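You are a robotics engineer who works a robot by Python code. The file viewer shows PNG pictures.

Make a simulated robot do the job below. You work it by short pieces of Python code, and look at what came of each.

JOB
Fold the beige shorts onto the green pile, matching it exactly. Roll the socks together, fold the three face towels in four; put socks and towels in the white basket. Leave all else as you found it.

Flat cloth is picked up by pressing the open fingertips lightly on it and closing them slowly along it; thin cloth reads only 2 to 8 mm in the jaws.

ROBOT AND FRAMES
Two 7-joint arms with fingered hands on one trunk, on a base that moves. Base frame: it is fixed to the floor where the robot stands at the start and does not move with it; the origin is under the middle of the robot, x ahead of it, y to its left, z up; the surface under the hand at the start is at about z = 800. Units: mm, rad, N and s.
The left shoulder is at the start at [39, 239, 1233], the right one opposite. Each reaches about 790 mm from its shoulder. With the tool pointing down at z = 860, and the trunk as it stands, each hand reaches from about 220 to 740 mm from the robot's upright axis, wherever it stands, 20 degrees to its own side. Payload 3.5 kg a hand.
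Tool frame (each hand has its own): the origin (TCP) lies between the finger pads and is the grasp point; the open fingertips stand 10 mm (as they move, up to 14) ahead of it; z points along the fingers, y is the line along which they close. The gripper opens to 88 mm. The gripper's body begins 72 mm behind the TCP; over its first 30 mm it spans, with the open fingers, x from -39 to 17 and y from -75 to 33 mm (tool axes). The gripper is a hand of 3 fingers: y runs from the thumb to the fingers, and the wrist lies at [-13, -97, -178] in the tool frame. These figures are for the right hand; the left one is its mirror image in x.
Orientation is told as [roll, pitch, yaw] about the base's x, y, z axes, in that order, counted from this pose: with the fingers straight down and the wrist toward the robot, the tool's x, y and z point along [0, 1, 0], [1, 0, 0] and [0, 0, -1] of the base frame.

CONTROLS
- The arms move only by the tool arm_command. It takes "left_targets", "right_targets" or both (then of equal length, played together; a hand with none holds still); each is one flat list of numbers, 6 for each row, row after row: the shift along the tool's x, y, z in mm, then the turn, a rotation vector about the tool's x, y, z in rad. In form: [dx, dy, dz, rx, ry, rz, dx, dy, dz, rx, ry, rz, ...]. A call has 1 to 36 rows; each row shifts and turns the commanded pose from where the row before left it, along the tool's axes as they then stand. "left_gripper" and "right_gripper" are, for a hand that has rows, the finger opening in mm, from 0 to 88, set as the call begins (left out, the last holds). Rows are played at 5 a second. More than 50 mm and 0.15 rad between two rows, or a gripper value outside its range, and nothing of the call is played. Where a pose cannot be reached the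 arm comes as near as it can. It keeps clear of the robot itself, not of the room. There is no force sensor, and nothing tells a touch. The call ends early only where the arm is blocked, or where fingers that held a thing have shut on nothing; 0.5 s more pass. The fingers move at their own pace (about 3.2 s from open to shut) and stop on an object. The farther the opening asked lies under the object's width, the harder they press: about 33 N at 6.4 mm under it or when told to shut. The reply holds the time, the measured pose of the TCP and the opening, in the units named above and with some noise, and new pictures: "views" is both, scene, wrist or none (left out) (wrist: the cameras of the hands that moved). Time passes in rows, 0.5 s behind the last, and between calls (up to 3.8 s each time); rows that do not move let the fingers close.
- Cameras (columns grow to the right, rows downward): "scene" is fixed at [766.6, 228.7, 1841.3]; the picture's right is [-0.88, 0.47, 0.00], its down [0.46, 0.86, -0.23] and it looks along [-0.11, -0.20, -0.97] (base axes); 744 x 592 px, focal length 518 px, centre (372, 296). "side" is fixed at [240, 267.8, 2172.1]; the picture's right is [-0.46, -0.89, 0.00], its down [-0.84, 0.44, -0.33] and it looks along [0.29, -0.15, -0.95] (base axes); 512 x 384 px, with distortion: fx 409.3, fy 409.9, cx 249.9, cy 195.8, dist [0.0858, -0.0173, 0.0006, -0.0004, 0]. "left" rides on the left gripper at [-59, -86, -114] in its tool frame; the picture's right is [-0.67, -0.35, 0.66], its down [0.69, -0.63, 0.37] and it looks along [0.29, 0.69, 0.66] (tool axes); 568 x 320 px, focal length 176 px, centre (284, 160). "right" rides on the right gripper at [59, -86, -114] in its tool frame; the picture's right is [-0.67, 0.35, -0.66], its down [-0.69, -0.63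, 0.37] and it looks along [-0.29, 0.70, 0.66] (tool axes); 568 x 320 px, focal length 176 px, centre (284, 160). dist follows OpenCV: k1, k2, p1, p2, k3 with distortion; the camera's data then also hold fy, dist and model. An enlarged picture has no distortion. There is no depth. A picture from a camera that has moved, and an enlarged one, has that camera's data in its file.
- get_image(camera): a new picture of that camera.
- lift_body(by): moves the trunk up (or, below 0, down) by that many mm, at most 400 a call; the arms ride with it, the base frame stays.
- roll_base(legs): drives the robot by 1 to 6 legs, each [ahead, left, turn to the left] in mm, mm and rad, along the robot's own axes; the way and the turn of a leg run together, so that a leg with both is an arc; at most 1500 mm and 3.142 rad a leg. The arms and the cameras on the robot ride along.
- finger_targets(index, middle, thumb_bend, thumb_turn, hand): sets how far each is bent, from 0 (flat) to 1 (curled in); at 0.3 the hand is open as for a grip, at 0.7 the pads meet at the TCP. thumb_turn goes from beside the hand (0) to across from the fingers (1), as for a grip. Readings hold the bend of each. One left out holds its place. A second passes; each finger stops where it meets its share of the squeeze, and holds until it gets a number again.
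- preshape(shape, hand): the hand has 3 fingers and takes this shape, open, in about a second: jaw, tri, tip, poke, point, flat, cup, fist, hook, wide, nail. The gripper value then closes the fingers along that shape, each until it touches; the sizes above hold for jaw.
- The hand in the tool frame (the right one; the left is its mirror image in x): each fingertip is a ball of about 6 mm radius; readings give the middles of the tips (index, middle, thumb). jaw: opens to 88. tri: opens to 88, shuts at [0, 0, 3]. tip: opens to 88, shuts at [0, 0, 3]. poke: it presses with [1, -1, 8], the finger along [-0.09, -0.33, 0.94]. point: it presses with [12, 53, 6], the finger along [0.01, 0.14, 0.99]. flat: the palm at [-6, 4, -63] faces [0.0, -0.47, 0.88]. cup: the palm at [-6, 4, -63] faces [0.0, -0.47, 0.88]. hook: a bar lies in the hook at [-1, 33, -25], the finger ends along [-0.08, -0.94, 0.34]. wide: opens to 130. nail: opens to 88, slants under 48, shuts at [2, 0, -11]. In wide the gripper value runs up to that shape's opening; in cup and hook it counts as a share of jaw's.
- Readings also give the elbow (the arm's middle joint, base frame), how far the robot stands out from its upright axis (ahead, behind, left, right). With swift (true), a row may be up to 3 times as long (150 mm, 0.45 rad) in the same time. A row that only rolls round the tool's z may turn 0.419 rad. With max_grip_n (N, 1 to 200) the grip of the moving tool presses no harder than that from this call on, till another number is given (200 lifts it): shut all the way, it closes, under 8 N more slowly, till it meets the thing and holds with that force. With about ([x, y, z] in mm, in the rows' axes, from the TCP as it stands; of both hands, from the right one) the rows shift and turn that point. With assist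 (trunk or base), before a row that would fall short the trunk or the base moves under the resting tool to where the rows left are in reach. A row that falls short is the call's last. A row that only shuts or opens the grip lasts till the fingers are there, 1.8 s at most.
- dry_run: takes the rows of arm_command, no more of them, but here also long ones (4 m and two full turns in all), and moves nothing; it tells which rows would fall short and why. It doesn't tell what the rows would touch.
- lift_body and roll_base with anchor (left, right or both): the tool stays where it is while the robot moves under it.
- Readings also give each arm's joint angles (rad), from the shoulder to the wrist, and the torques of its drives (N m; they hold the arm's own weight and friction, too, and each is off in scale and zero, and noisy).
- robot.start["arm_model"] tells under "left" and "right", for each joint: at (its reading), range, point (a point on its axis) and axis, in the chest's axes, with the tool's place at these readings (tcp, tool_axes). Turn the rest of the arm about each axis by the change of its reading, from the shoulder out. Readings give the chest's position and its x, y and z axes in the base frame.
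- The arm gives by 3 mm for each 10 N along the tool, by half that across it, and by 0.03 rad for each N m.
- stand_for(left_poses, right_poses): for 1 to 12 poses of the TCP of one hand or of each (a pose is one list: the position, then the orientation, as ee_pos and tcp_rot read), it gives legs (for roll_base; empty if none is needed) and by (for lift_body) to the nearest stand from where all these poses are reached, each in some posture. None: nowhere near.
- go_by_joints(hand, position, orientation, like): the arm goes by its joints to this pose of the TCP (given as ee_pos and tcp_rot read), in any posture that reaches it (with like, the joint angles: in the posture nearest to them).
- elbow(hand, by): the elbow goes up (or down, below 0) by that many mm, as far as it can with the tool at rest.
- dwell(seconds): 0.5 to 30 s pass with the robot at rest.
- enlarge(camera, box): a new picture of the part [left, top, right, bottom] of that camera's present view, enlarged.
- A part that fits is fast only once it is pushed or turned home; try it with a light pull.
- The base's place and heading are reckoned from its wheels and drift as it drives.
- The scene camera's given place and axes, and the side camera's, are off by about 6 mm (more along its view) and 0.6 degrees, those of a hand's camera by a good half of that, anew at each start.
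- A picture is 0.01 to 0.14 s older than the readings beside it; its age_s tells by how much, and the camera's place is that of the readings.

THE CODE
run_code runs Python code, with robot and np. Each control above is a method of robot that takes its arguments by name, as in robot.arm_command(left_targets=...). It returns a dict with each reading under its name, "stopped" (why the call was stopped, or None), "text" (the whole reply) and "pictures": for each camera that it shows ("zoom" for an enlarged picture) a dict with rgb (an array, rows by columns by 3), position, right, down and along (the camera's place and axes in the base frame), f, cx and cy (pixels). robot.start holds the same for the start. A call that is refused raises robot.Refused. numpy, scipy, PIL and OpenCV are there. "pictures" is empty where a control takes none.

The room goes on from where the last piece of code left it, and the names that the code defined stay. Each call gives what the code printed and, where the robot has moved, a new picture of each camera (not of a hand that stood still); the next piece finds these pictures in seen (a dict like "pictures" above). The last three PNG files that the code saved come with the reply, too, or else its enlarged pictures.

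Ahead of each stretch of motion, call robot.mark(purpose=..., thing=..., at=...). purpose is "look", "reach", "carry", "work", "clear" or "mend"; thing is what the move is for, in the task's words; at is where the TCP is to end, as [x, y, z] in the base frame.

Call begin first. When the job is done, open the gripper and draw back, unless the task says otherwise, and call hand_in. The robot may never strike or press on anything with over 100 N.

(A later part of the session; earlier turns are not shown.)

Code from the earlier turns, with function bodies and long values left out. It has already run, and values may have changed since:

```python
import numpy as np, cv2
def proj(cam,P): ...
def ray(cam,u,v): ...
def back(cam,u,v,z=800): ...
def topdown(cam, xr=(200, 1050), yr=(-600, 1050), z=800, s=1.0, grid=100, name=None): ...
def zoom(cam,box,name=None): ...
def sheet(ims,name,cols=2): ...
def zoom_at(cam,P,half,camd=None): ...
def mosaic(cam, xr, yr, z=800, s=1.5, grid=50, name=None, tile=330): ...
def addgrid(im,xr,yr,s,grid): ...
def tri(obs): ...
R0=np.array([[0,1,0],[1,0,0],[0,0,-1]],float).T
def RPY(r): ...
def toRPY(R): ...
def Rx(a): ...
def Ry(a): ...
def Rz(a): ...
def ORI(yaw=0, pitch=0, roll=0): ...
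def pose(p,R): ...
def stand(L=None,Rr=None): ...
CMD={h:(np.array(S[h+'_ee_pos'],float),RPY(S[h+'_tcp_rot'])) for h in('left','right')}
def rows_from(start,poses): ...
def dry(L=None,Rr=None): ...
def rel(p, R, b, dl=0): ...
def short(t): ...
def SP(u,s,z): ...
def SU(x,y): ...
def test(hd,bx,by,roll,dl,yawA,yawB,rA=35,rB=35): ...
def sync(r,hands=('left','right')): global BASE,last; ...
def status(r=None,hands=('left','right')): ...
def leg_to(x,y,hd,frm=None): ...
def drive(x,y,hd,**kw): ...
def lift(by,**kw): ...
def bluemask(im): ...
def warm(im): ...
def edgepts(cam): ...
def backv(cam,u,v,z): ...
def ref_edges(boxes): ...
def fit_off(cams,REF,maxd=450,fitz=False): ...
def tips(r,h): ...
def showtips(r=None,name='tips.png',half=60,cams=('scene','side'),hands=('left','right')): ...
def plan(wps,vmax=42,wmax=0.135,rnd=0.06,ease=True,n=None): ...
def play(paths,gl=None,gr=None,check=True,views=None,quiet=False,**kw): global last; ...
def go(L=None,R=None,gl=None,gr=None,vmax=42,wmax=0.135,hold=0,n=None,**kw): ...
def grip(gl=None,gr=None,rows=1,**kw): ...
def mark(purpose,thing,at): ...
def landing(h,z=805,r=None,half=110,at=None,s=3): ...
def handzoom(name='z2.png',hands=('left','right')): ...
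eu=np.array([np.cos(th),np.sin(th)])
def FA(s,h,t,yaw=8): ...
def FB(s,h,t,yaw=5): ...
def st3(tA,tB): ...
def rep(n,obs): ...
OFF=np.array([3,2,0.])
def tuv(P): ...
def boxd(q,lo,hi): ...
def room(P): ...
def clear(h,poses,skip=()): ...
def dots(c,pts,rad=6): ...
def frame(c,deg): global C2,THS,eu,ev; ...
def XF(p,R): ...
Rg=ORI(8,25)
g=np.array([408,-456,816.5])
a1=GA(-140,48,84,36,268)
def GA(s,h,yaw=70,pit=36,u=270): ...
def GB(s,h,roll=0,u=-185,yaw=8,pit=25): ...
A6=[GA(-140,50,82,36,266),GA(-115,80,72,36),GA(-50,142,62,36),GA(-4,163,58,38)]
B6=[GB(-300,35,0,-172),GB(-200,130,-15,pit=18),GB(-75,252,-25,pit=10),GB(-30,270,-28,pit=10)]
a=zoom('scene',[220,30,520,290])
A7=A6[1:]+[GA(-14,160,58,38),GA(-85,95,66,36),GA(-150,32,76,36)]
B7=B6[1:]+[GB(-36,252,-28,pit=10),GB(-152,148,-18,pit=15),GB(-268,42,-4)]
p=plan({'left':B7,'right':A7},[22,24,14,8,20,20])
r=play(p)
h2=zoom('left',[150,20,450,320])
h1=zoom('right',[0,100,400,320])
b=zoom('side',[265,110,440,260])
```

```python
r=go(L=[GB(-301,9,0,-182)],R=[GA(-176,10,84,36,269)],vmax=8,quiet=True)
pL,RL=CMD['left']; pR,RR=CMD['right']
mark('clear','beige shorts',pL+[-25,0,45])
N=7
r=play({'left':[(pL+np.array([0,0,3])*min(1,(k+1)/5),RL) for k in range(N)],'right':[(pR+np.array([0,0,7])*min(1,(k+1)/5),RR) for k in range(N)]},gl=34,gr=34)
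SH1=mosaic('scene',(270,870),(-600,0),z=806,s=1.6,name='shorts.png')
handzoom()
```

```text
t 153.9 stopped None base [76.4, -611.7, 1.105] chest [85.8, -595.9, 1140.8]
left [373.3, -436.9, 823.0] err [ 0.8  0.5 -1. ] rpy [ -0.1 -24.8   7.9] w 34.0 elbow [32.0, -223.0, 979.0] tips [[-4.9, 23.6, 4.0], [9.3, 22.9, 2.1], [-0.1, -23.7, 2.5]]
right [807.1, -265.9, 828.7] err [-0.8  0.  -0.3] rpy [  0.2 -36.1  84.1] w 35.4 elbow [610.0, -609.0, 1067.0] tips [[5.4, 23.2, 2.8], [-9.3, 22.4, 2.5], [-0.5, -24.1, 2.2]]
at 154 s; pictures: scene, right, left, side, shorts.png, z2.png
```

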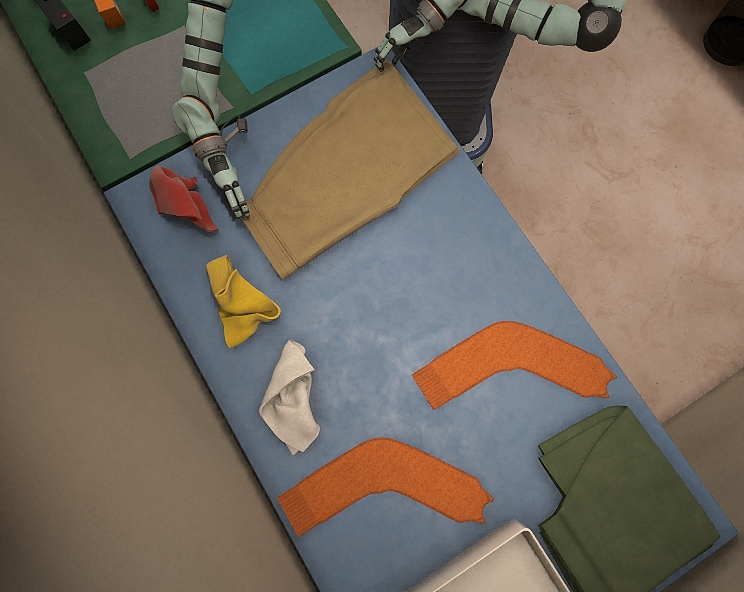

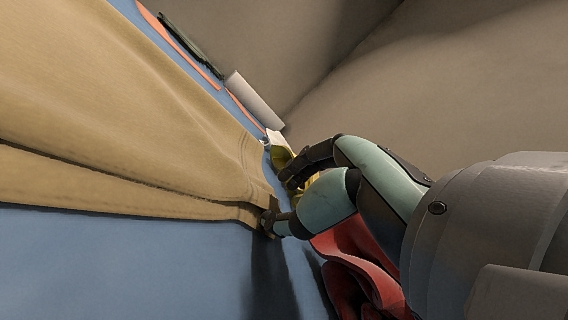

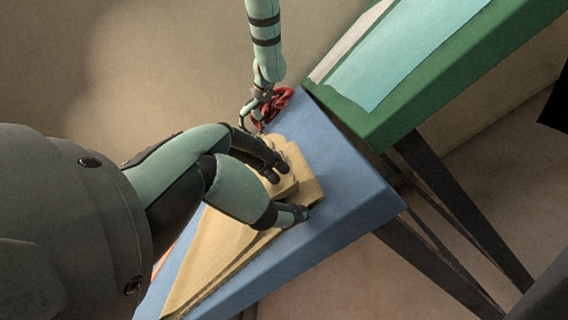

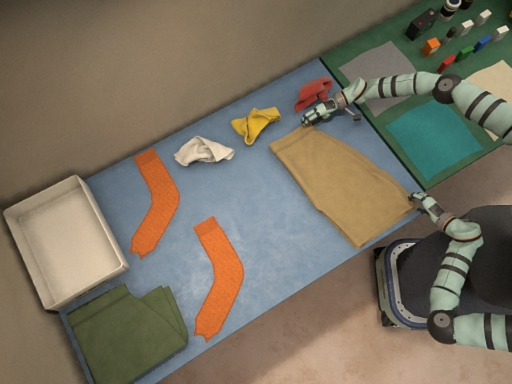

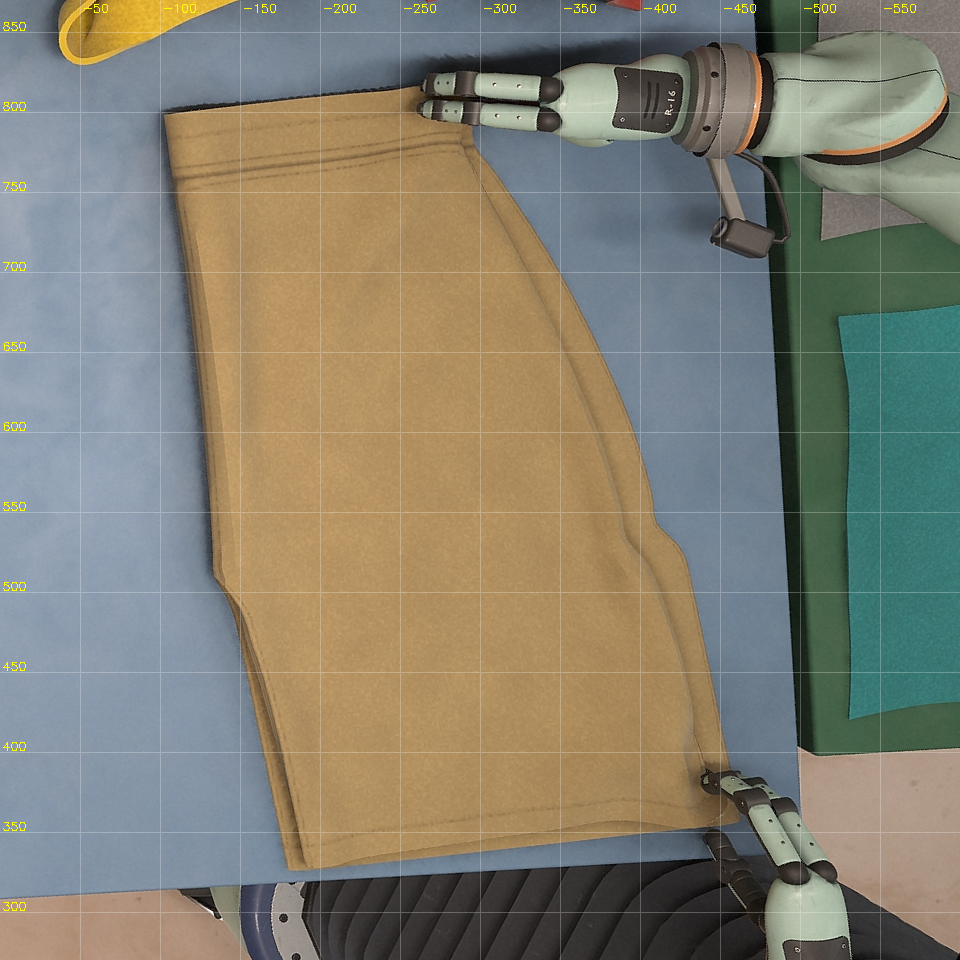

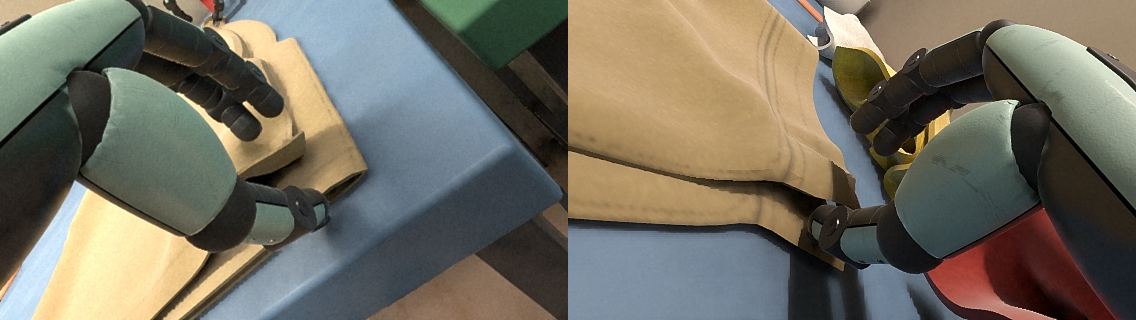

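```python
def ORI2(yaw=0,pitch=0,roll=0): return Rz(yaw)@Ry(-pitch)@Rx(roll)@R0
sL,sR=-50,-243; roL,roR=13,13
def BAR(F,th,z,ph):
    M=Rz(th); F=np.array([F[0],F[1],z],float)
    return (F+M@[0,sL,0],ORI2(th,ph,roL)),(F+M@[0,sR,0],ORI2(th,ph,roR))
F0=(SP(14,-3,0)+OFF)[:2]; print(F0)
pick=[BAR(F0,6,850,0),BAR(F0,6,812,0),BAR(F0,6,1000,15),BAR(F0,6,1095,35)]
PF=np.array([301,722.]); PTH=3.8; pe=np.array([np.cos(np.radians(PTH)),np.sin(np.radians(PTH))])
drape=[BAR(PF+pe*275,PTH,1095,45),BAR(PF+pe*275,PTH,1060,45),BAR(PF+pe*160,PTH,955,52),BAR(PF+pe*35,PTH,842,60),BAR(PF-pe*20,PTH,850,60)]
pL,RL=CMD['left']; pR,RR=CMD['right']
print(short(dry(L=[q[0] for q in pick],Rr=[q[1] for q in pick])))
for b in [(-20,160,38),(0,200,38),(20,200,45),(-20,220,30),(20,240,40),(40,220,50)]:
    L_=[pick[-1][0]]+[rel(*q[0],b) for q in drape]; R_=[pick[-1][1]]+[rel(*q[1],b) for q in drape]
    print(b,short(dry(L=L_,Rr=R_))[:260])
print(clear('left',[q[0] for q in drape]),clear('right',[q[1] for q in drape]))
```

```text
[ 536.23689192 -120.5201672 ]
left hand would fall short: row 1, 2, 3 (row 1: the arm is stretched; short by 21.0 mm and 0.035 rad; another posture of the arm reaches the last pose
(-20, 160, 38) every row is in reach
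(0, 200, 38) every row is in reach
(20, 200, 45) every row is in reach
(-20, 220, 30) every row is in reach
(20, 240, 40) every row is in reach
(40, 220, 50) every row is in reach
(40, 3, 'palm', 'table') (36, 3, 'palm', 'table')
at 154 s; pictures: scene, side
```

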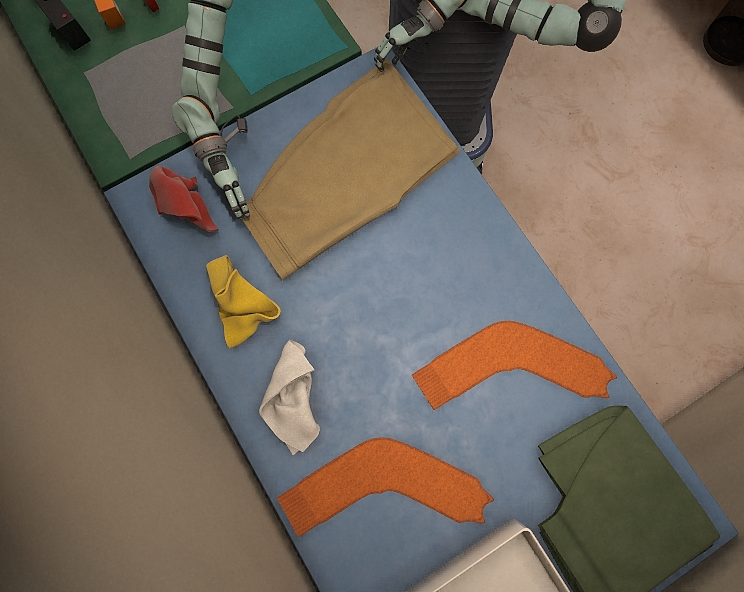

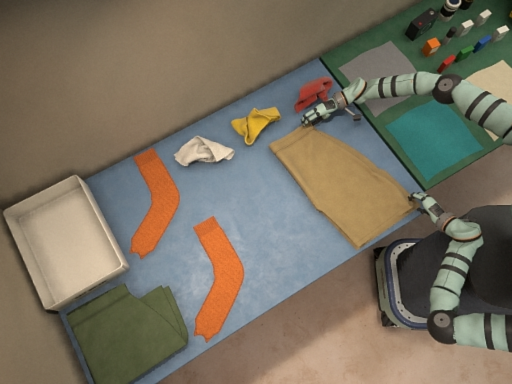

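```python
bP=(50,-560,38)
hov=BAR(F0,6,858,0)
Lh=rel(*hov[0],bP); Rh=rel(*hov[1],bP); print(Lh[0],Rh[0])
pL,RL=CMD['left']; pR,RR=CMD['right']
L_=[(pL+[-14,-2,4],RL),(pL+[-18,10,55],RL),(Lh[0]+[0,0,10],Lh[1]),Lh]
R_=[(pR+[0,-24,3],RR),(pR+[-15,-35,60],RR),(Rh[0]+[0,0,10],Rh[1]),Rh]
p=plan({'left':L_,'right':R_},[12,25,42,30]); print(clear('left',p['left']),clear('right',p['right']),len(p['left']))
r=play({h:p[h][:5] for h in p},quiet=True)
mark('reach','beige shorts',pick[1][0][0])
r=play({h:p[h][5:] for h in p},gl=78,gr=78)
r=drive(*bP)
SH1=mosaic('scene',(270,870),(-600,0),z=806,s=1.6,name='shorts.png')
sheet([landing('left',808),landing('right',808)],'z1.png')
showtips(half=70,cams=('scene',))
```

```text
[354.0428937  -49.04236607 858.        ] [ 454.34414795 -213.93220322  858.        ]
(65, 0, 'palm', 'table') (43, 1, 'wrist', 'table2') 16
t 158.5 stopped None base [76.4, -611.7, 1.105] chest [84.7, -594.3, 1140.1]
left [355.2, -48.9, 857.6] err [ 1.2  0.1 -0.4] rpy [12.8  0.2 31.4] w 78.5 elbow [10.0, -156.0, 1116.0] tips [[-5.0, 44.6, 3.3], [10.0, 44.8, 3.7], [-0.1, -45.9, 2.3]]
right [452.5, -213.8, 857.9] err [-1.8  0.1 -0.1] rpy [12.9  0.  31.2] w 76.8 elbow [467.0, -554.0, 895.0] tips [[4.9, 46.0, 2.7], [-9.4, 45.0, 3.3], [-0.4, -46.3, 2.0]]
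t 160.3 stopped None base [51.6, -558.3, 0.646] chest [65.5, -548.5, 1140.1]
left [547.7, -176.1, 857.9] err [0. 0. 0.] rpy [12.9  0.1  5.4] w 78.5 elbow [191.0, -122.0, 1116.0] tips [[-5.0, 44.6, 3.3], [10.0, 44.8, 3.7], [-0.1, -45.9, 2.3]]
right [562.9, -367.9, 858.4] err [0. 0. 0.] rpy [12.9  0.   5.2] w 76.8 elbow [427.0, -680.0, 895.0] tips [[4.9, 46.0, 2.7], [-9.4, 45.0, 3.3], [-0.4, -46.3, 2.0]]
at 160 s; pictures: scene, right, left, side, shorts.png, z1.png, tips.png
```

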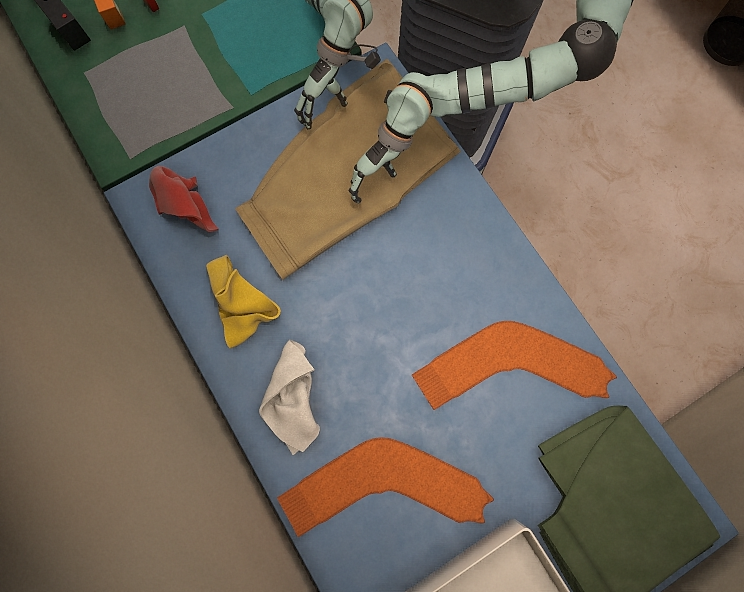

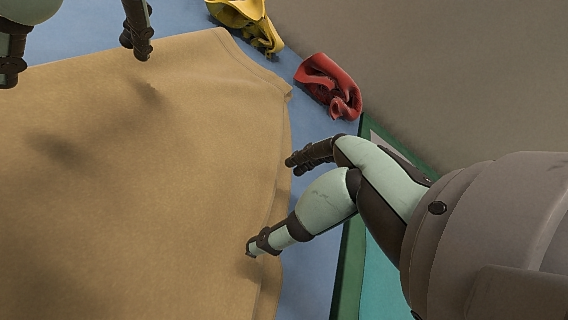

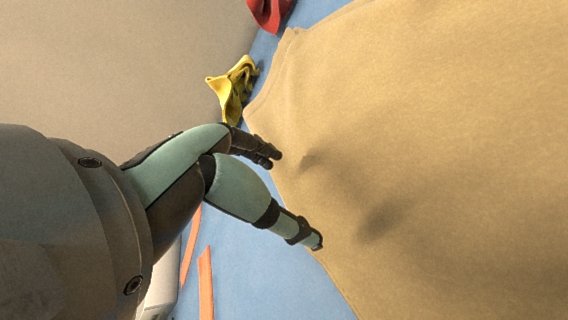

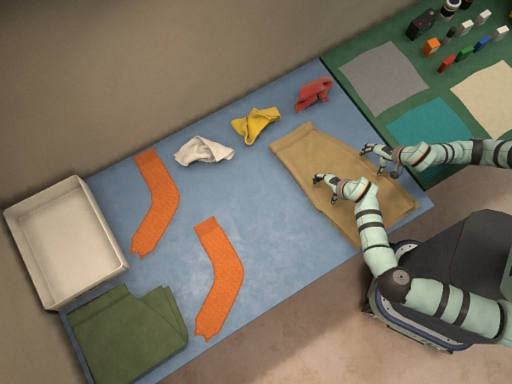

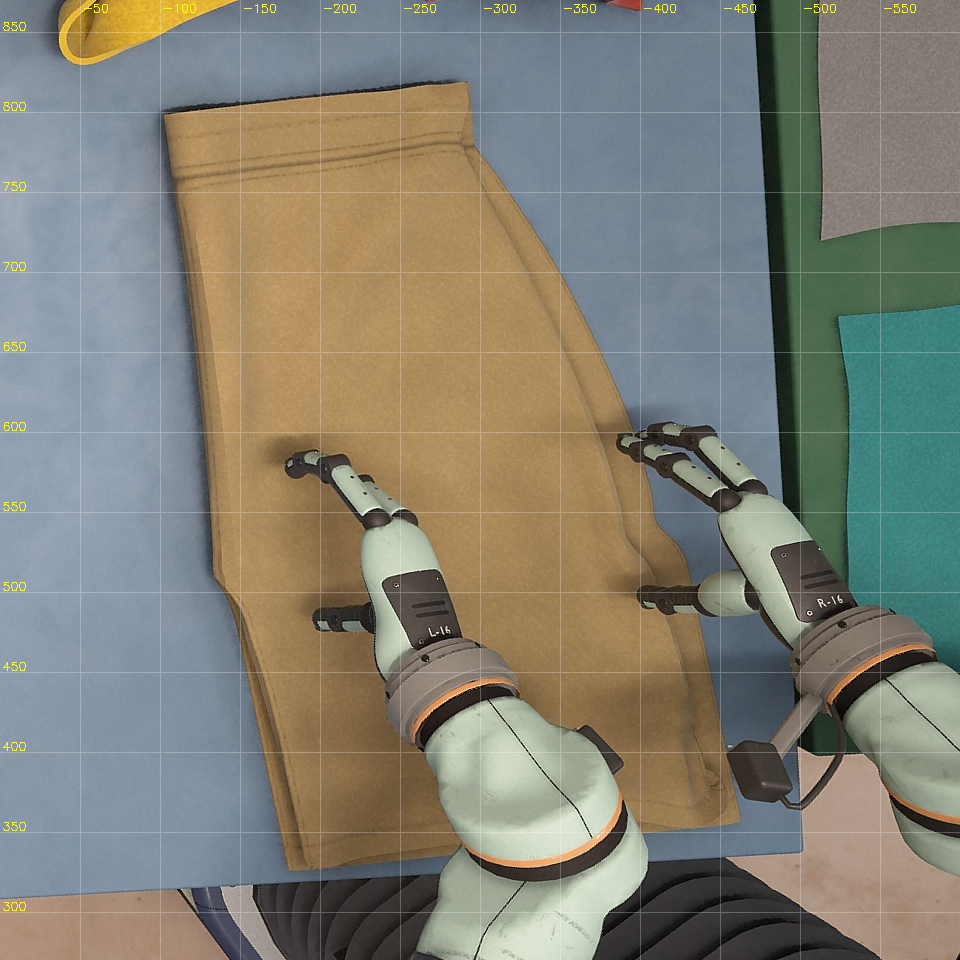

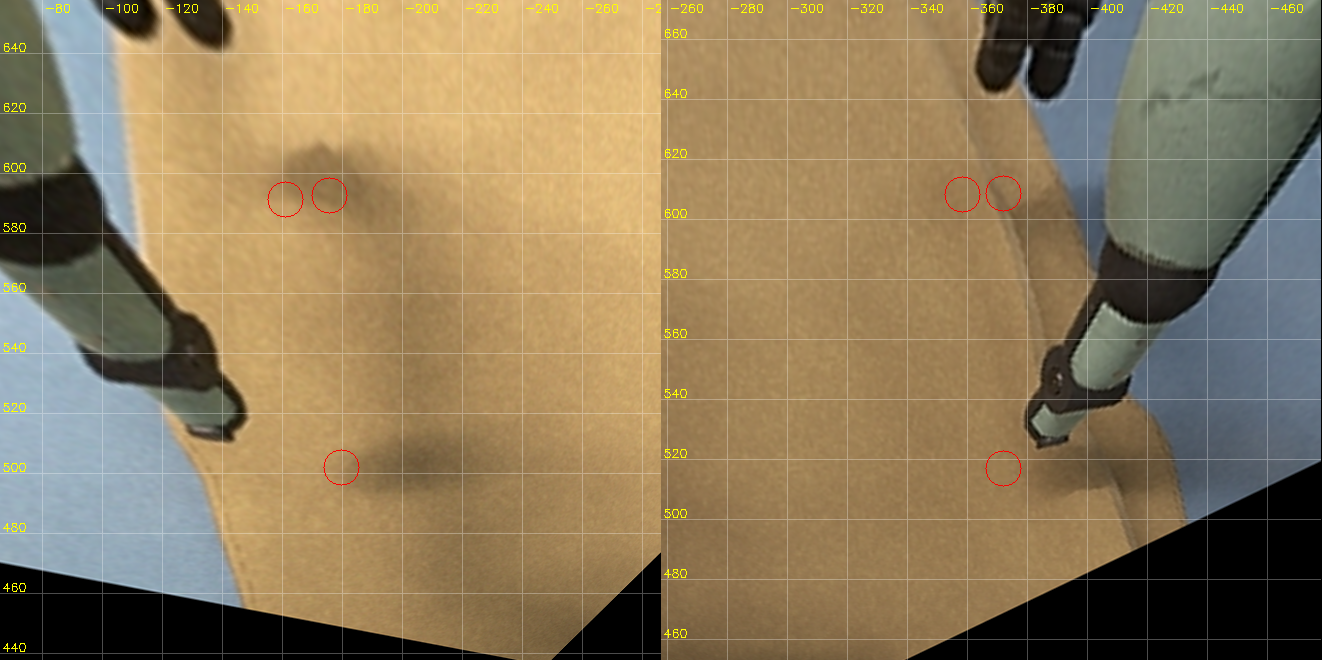

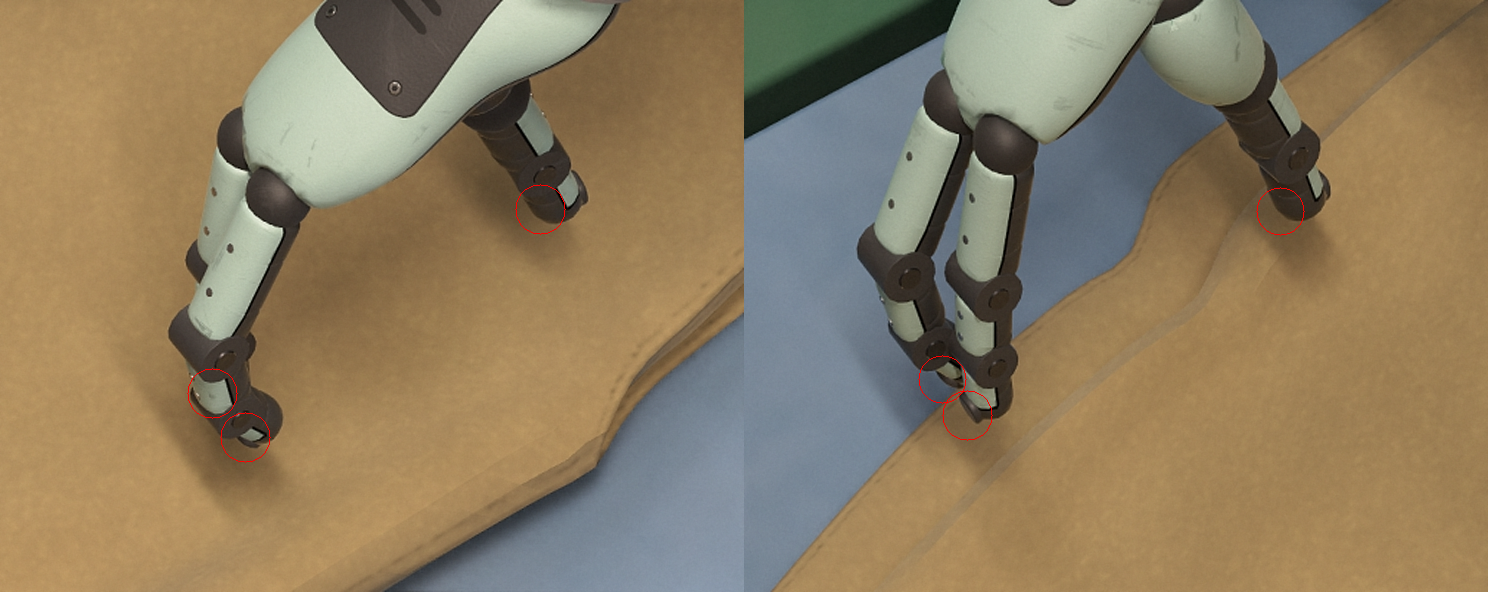

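```python
OFF=np.array([6,2,0.]); sL,sR=-43,-217
F0=(SP(9,-10.5,0)+OFF)[:2]
r=robot.elbow(hand='right',by=110); sync(r,['right']); status(r,['right'])
q=BAR(F0,6,828,0); q2=BAR(F0,6,810,0)
mark('reach','beige shorts',q2[0][0])
r=go(L=[q[0],q2[0]],R=[q[1],q2[1]],vmax=[16,7])
r=grip(gl=0,gr=0,rows=15,max_grip_n=25)
SH1=mosaic('scene',(270,870),(-600,0),z=806,s=1.6,name='shorts.png')
h1=zoom('right',[120,100,380,320]); h2=zoom('left',[188,100,448,320]); a=zoom_at('scene',CMD['right'][0],80); b=zoom_at('side',CMD['left'][0],80)
sheet([h2['rgb'],h1['rgb'],b['rgb'],a['rgb']],'z1.png')
```

```text
t 161.4 stopped None base [51.6, -558.3, 0.646] chest [66.0, -547.9, 1139.9]
right [563.3, -367.7, 857.3] err [0. 0. 0.] rpy [12.8 -0.1  5.2] w 76.8 elbow [520.0, -711.0, 1002.0] tips [[4.9, 46.0, 2.7], [-9.4, 45.0, 3.3], [-0.4, -46.3, 2.0]]
t 163.4 stopped None base [51.6, -558.4, 0.646] chest [63.7, -548.9, 1140.1]
left [539.0, -170.8, 812.7] err [-0.5  0.5  2.7] rpy [13.  -0.4  6. ] w 78.5 elbow [186.0, -124.0, 1087.0] tips [[-5.0, 44.6, 3.3], [10.0, 44.8, 3.7], [1.1, -45.8, 3.8]]
right [556.9, -344.0, 813.5] err [-0.8  0.3  3.5] rpy [13.1 -0.3  6.2] w 76.5 elbow [507.0, -692.0, 980.0] tips [[4.9, 46.0, 2.7], [-9.4, 45.0, 3.3], [-0.4, -46.3, 2.0]]
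t 170.4 stopped None base [51.6, -558.4, 0.646] chest [63.2, -549.4, 1140.1]
left [539.3, -171.4, 814.2] err [-0.2 -0.1  4.2] rpy [13.1 -0.2  5.8] w 1.4 elbow [187.0, -125.0, 1088.0] tips [[-2.4, 6.5, 1.6], [10.5, 0.0, 3.6], [-2.1, -10.8, 1.9]]
right [556.3, -343.6, 814.7] err [-1.4  0.7  4.7] rpy [13.3  0.2  6.2] w 4.8 elbow [507.0, -692.0, 981.0] tips [[5.3, 4.0, 3.7], [-8.7, 10.1, 1.2], [-1.2, -8.7, 1.4]]
at 170 s; pictures: scene, right, left, side, shorts.png, z1.png
```

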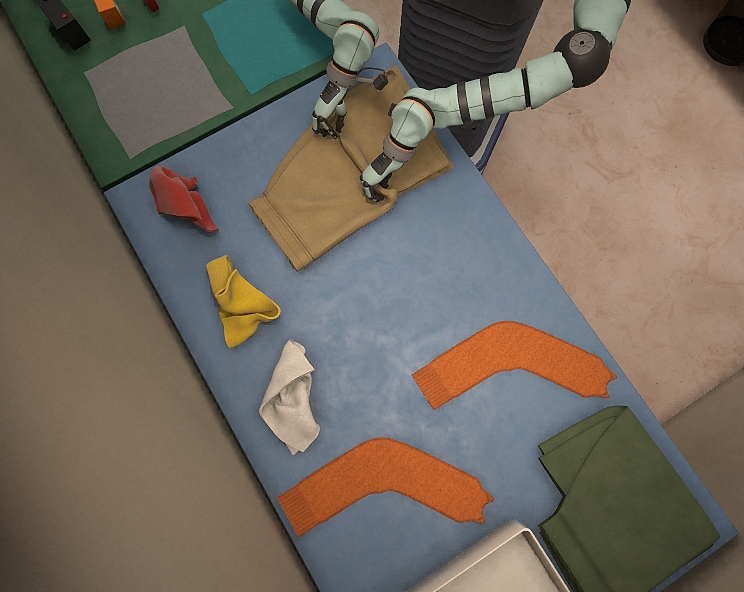

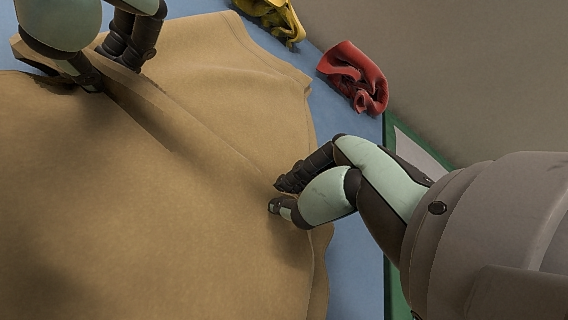

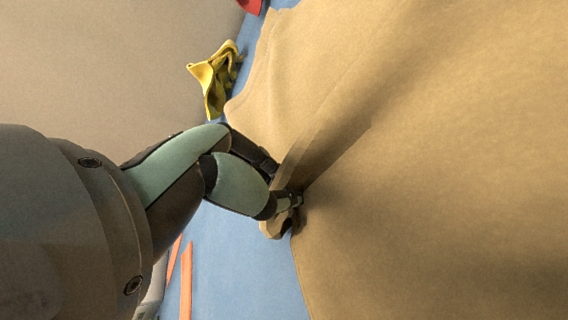

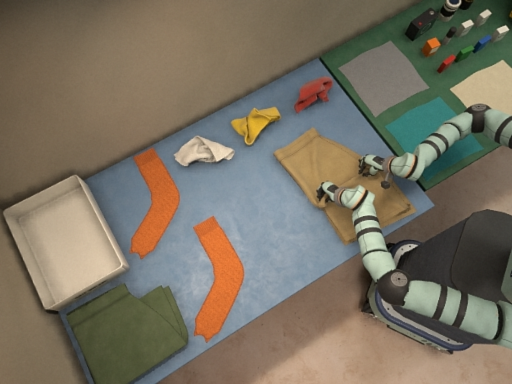

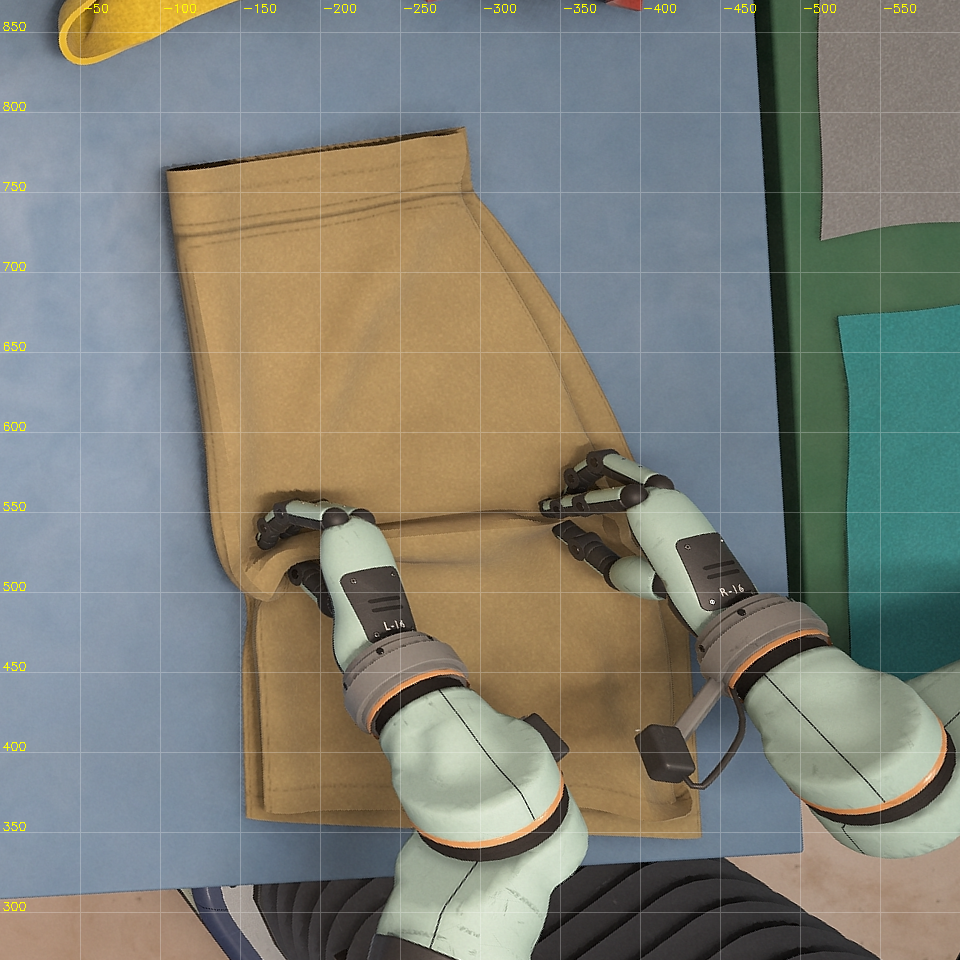

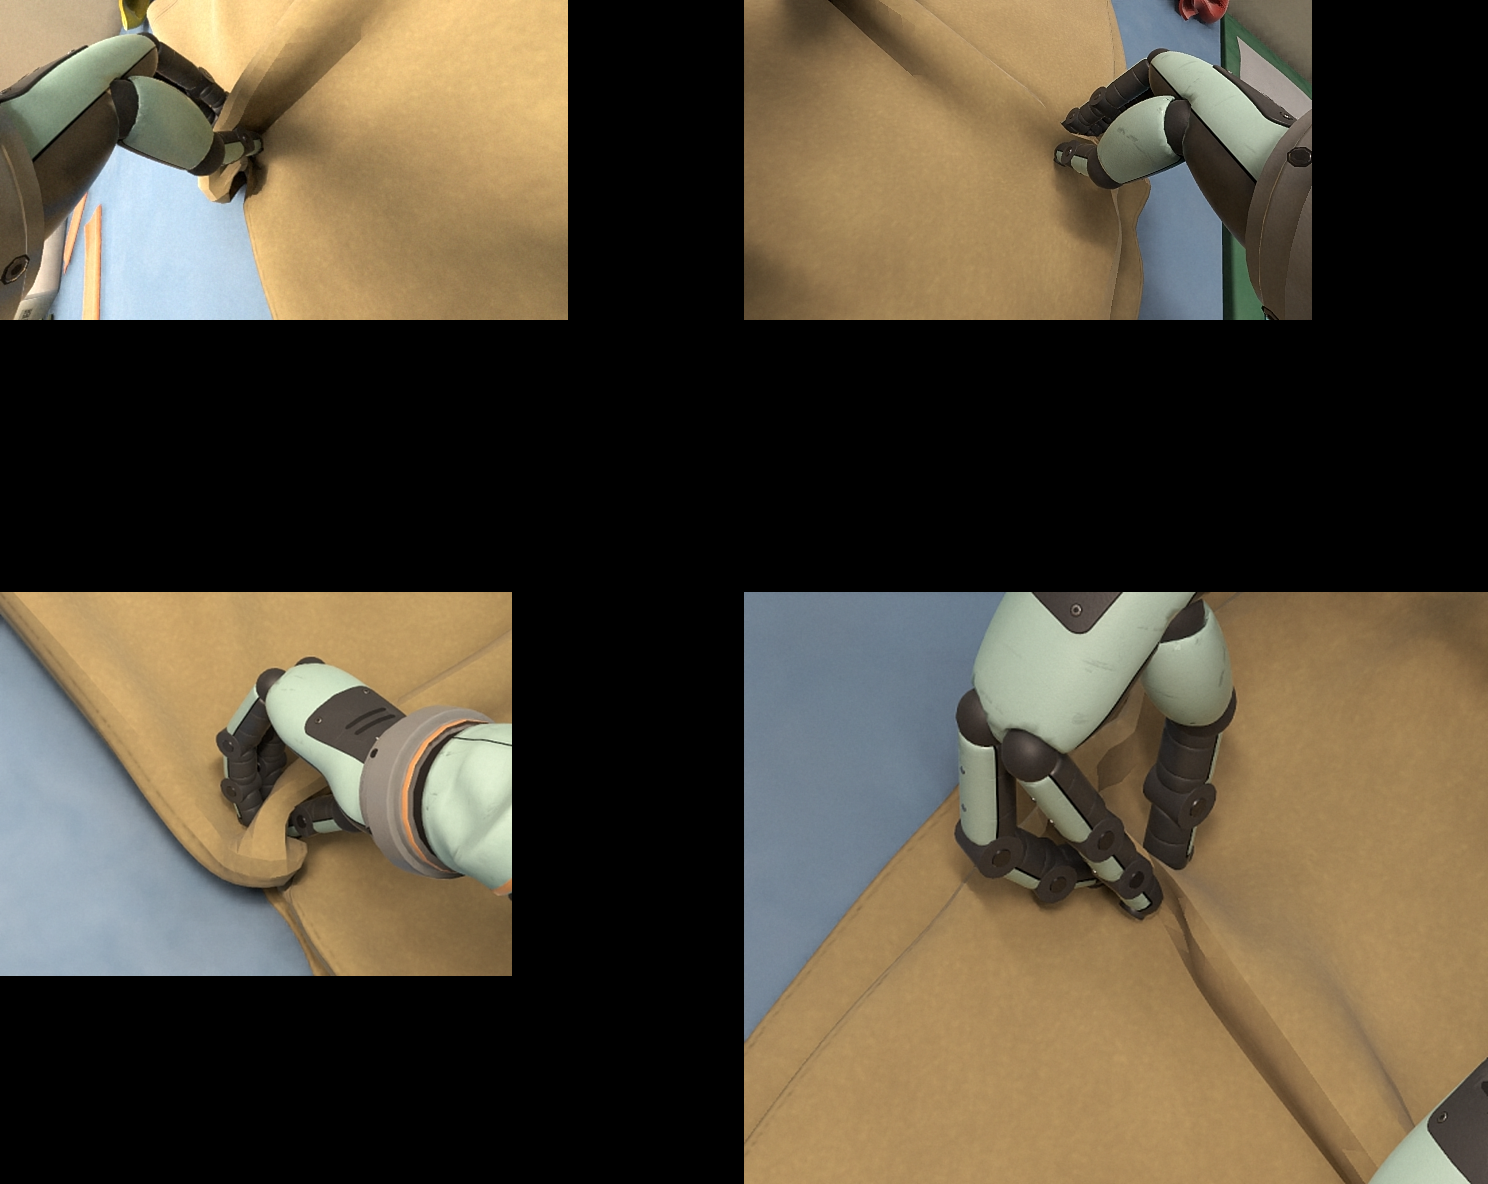

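```python
pR,RR=CMD['right']; e=np.r_[eu,0]; p0=np.array([pR[0],pR[1],0.])
mark('mend','beige shorts',pR)
Ra=ORI2(6,-9,8); Rb=ORI2(6,5,5)
path=[(p0+[0,0,815],ORI2(6,-5,11))]+[(p0-e*20*min(1,k/7)+[0,0,816+3*min(1,k/7)],Ra) for k in range(1,9)]
r=play({'right':path},gr=46,quiet=True)
r=go(R=[(p0-e*20+[0,0,810.5],Rb)],vmax=5,wmax=0.09); print(tips(r,'right').round(1))
r=play({'right':[(p0-e*20*max(0,1-(k+1)/8)+[0,0,810.5],ORI2(6,5,5+8*min(1,(k+1)/10))) for k in range(11)]},gr=0)
SH1=mosaic('scene',(270,870),(-600,0),z=806,s=1.6,name='shorts.png')
h1=zoom('right',[120,100,380,320]); h2=zoom_at('side',CMD['right'][0],80); a=zoom_at('scene',CMD['right'][0],80)
sheet([h2['rgb'],h1['rgb'],a['rgb']],'z1.png')
```

```text
t 174.6 stopped None base [51.6, -558.4, 0.646] chest [63.6, -549.6, 1140.1]
right [537.6, -346.6, 814.5] err [-0.2 -0.2  4. ] rpy [ 5.3 -4.5  6.2] w 46.2 elbow [504.0, -665.0, 980.0] tips [[5.1, 29.7, 3.5], [-9.1, 28.5, 2.9], [0.3, -30.1, 2.3]]
[[ 566.7 -338.   813.8]
 [ 567.1 -352.2  813. ]
 [ 507.9 -349.3  809.9]]
t 177.4 stopped None base [51.6, -558.3, 0.646] chest [63.6, -549.3, 1140.0]
right [557.6, -344.0, 814.2] err [-0.1  0.3  3.7] rpy [13.2 -4.7  5.9] w 2.4 elbow [510.0, -690.0, 985.0] tips [[4.9, -3.9, 1.9], [-9.4, -2.0, 2.3], [-0.7, -22.4, 2.5]]
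at 178 s; pictures: scene, right, side, shorts.png, z1.png
```

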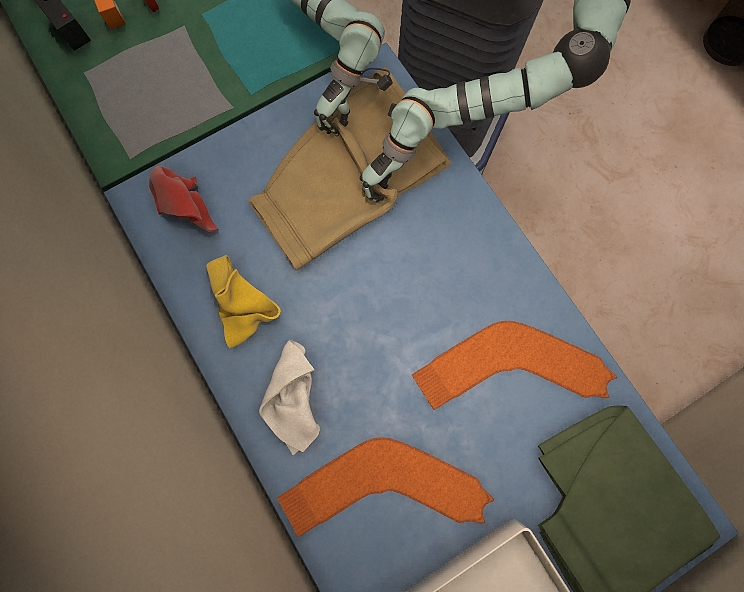

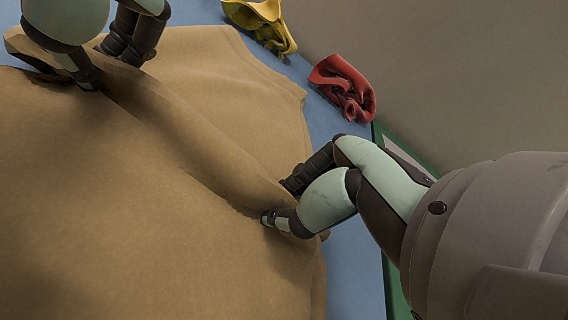

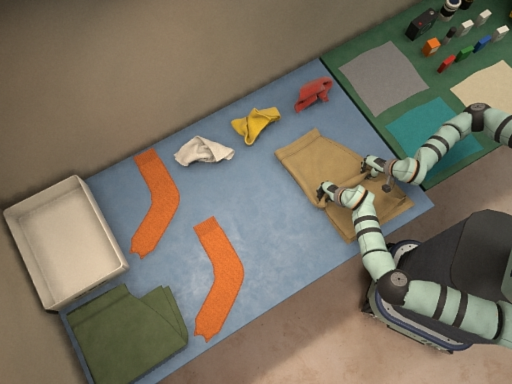

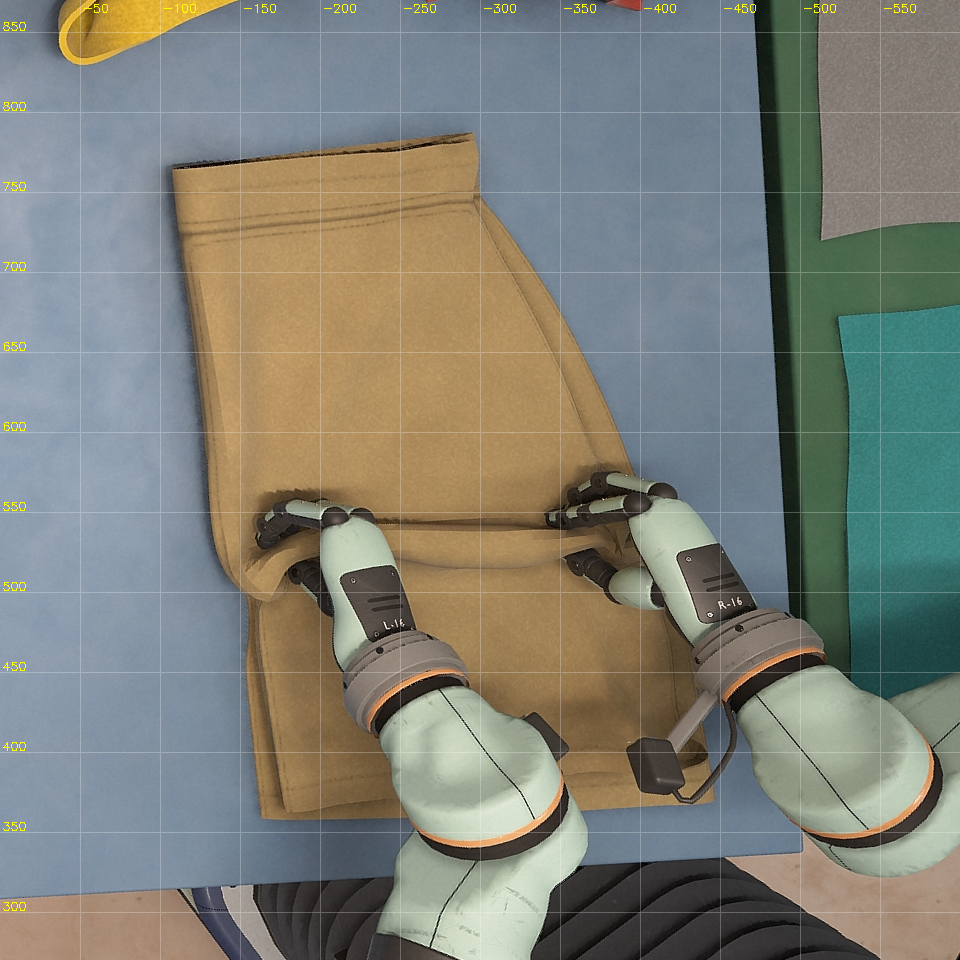

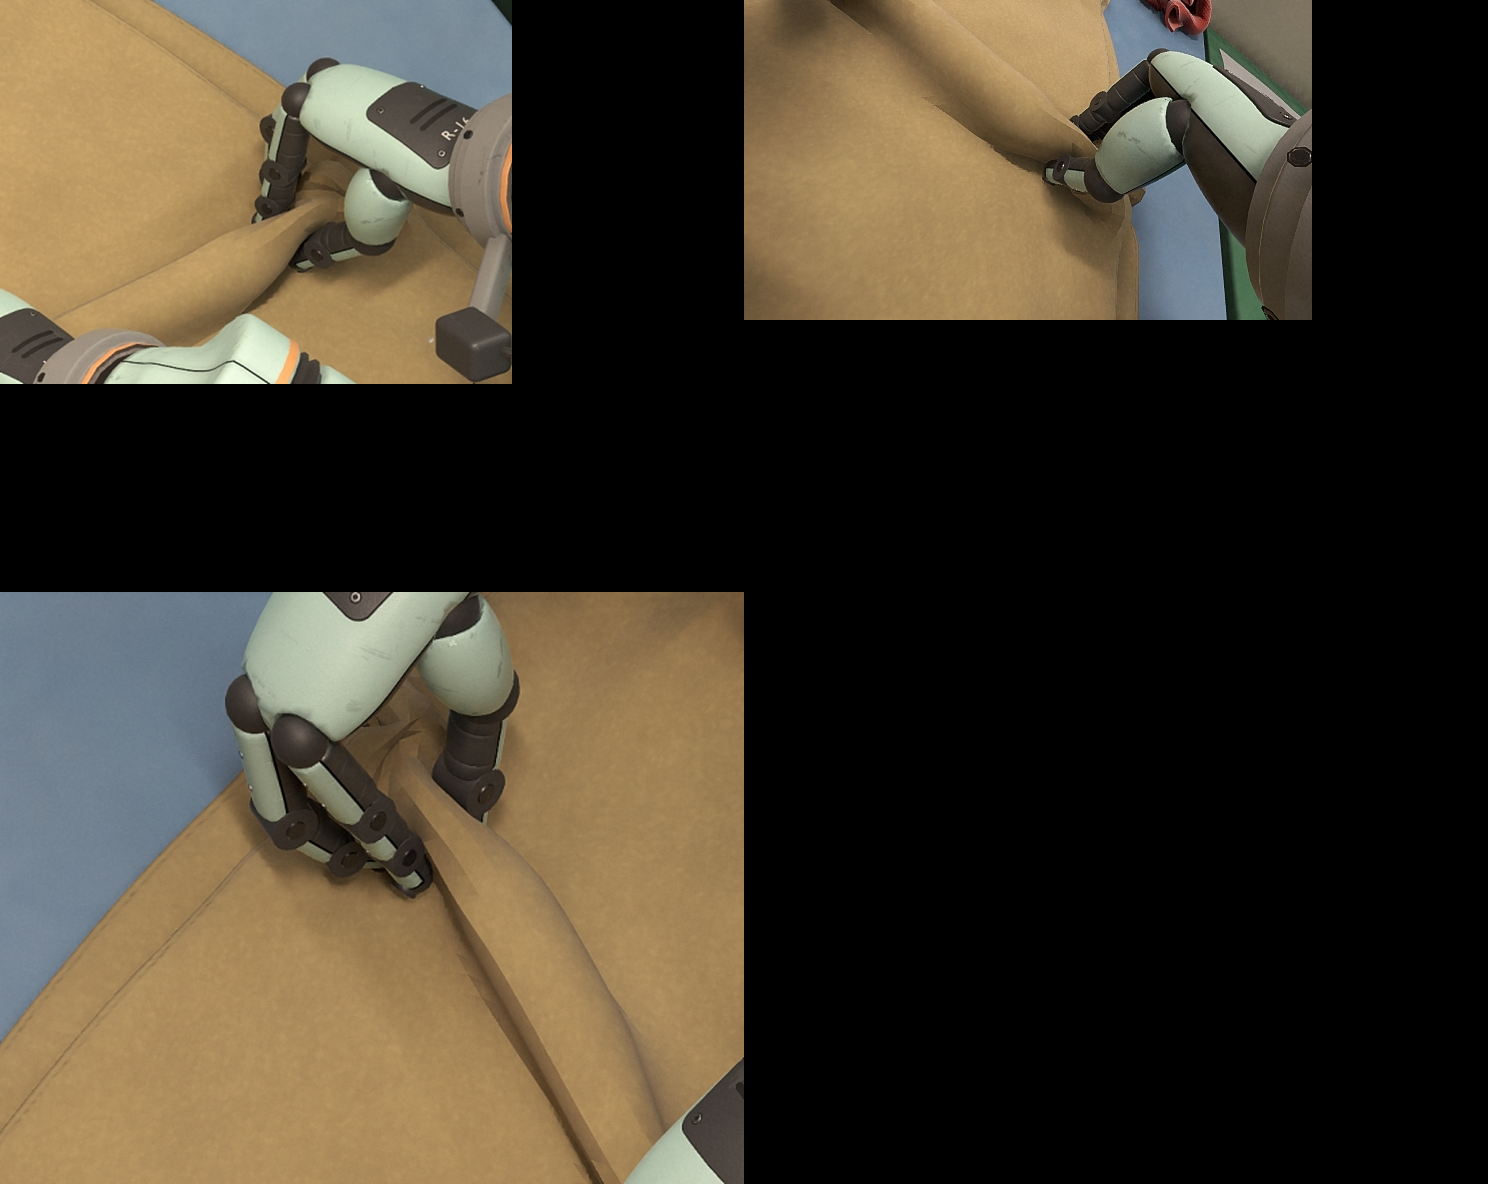

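```python
mark('carry','beige shorts',BAR(PF+pe*34,PTH,842,60)[0][0])
def BAR(F,th,z,ph,dr=0,dzr=0):
    M=Rz(th); F=np.array([F[0],F[1],z],float)
    return (F+M@[0,sL,0],ORI2(th,ph,roL)),(F+M@[dr,sR,dzr],ORI2(th,ph+5,roR))
q=BAR(F0,6,830,0); q2=BAR(F0+[5,0],6,915,5)
r=go(L=[q[0],q2[0]],R=[q[1],q2[1]],vmax=[8,18])
a=zoom('scene',[230,40,500,290]); b=zoom('side',[265,110,440,260]); h1=zoom('right',[0,0,420,320]); h2=zoom('left',[150,0,568,320])
sheet([a['rgb'],b['rgb'],h2['rgb'],h1['rgb']],'z1.png')
```

```text
t 180.5 stopped None base [51.6, -558.4, 0.646] chest [66.3, -547.6, 1139.5]
left [544.5, -171.5, 914.9] err [-0.  -0.2 -0.1] rpy [13.  -4.6  6.1] w 1.0 elbow [175.0, -103.0, 1145.0] tips [[-2.9, 6.2, 1.3], [10.5, 0.0, 3.6], [-3.3, -9.6, 2.2]]
right [563.2, -345.0, 915.3] err [ 0.5 -0.7  0.3] rpy [12.9 -9.7  6. ] w 0.0 elbow [529.0, -682.0, 1022.0] tips [[4.8, -3.0, 2.7], [-8.7, -2.4, 3.3], [-0.1, -21.1, 2.3]]
at 181 s; pictures: scene, right, left, side, z1.png
```

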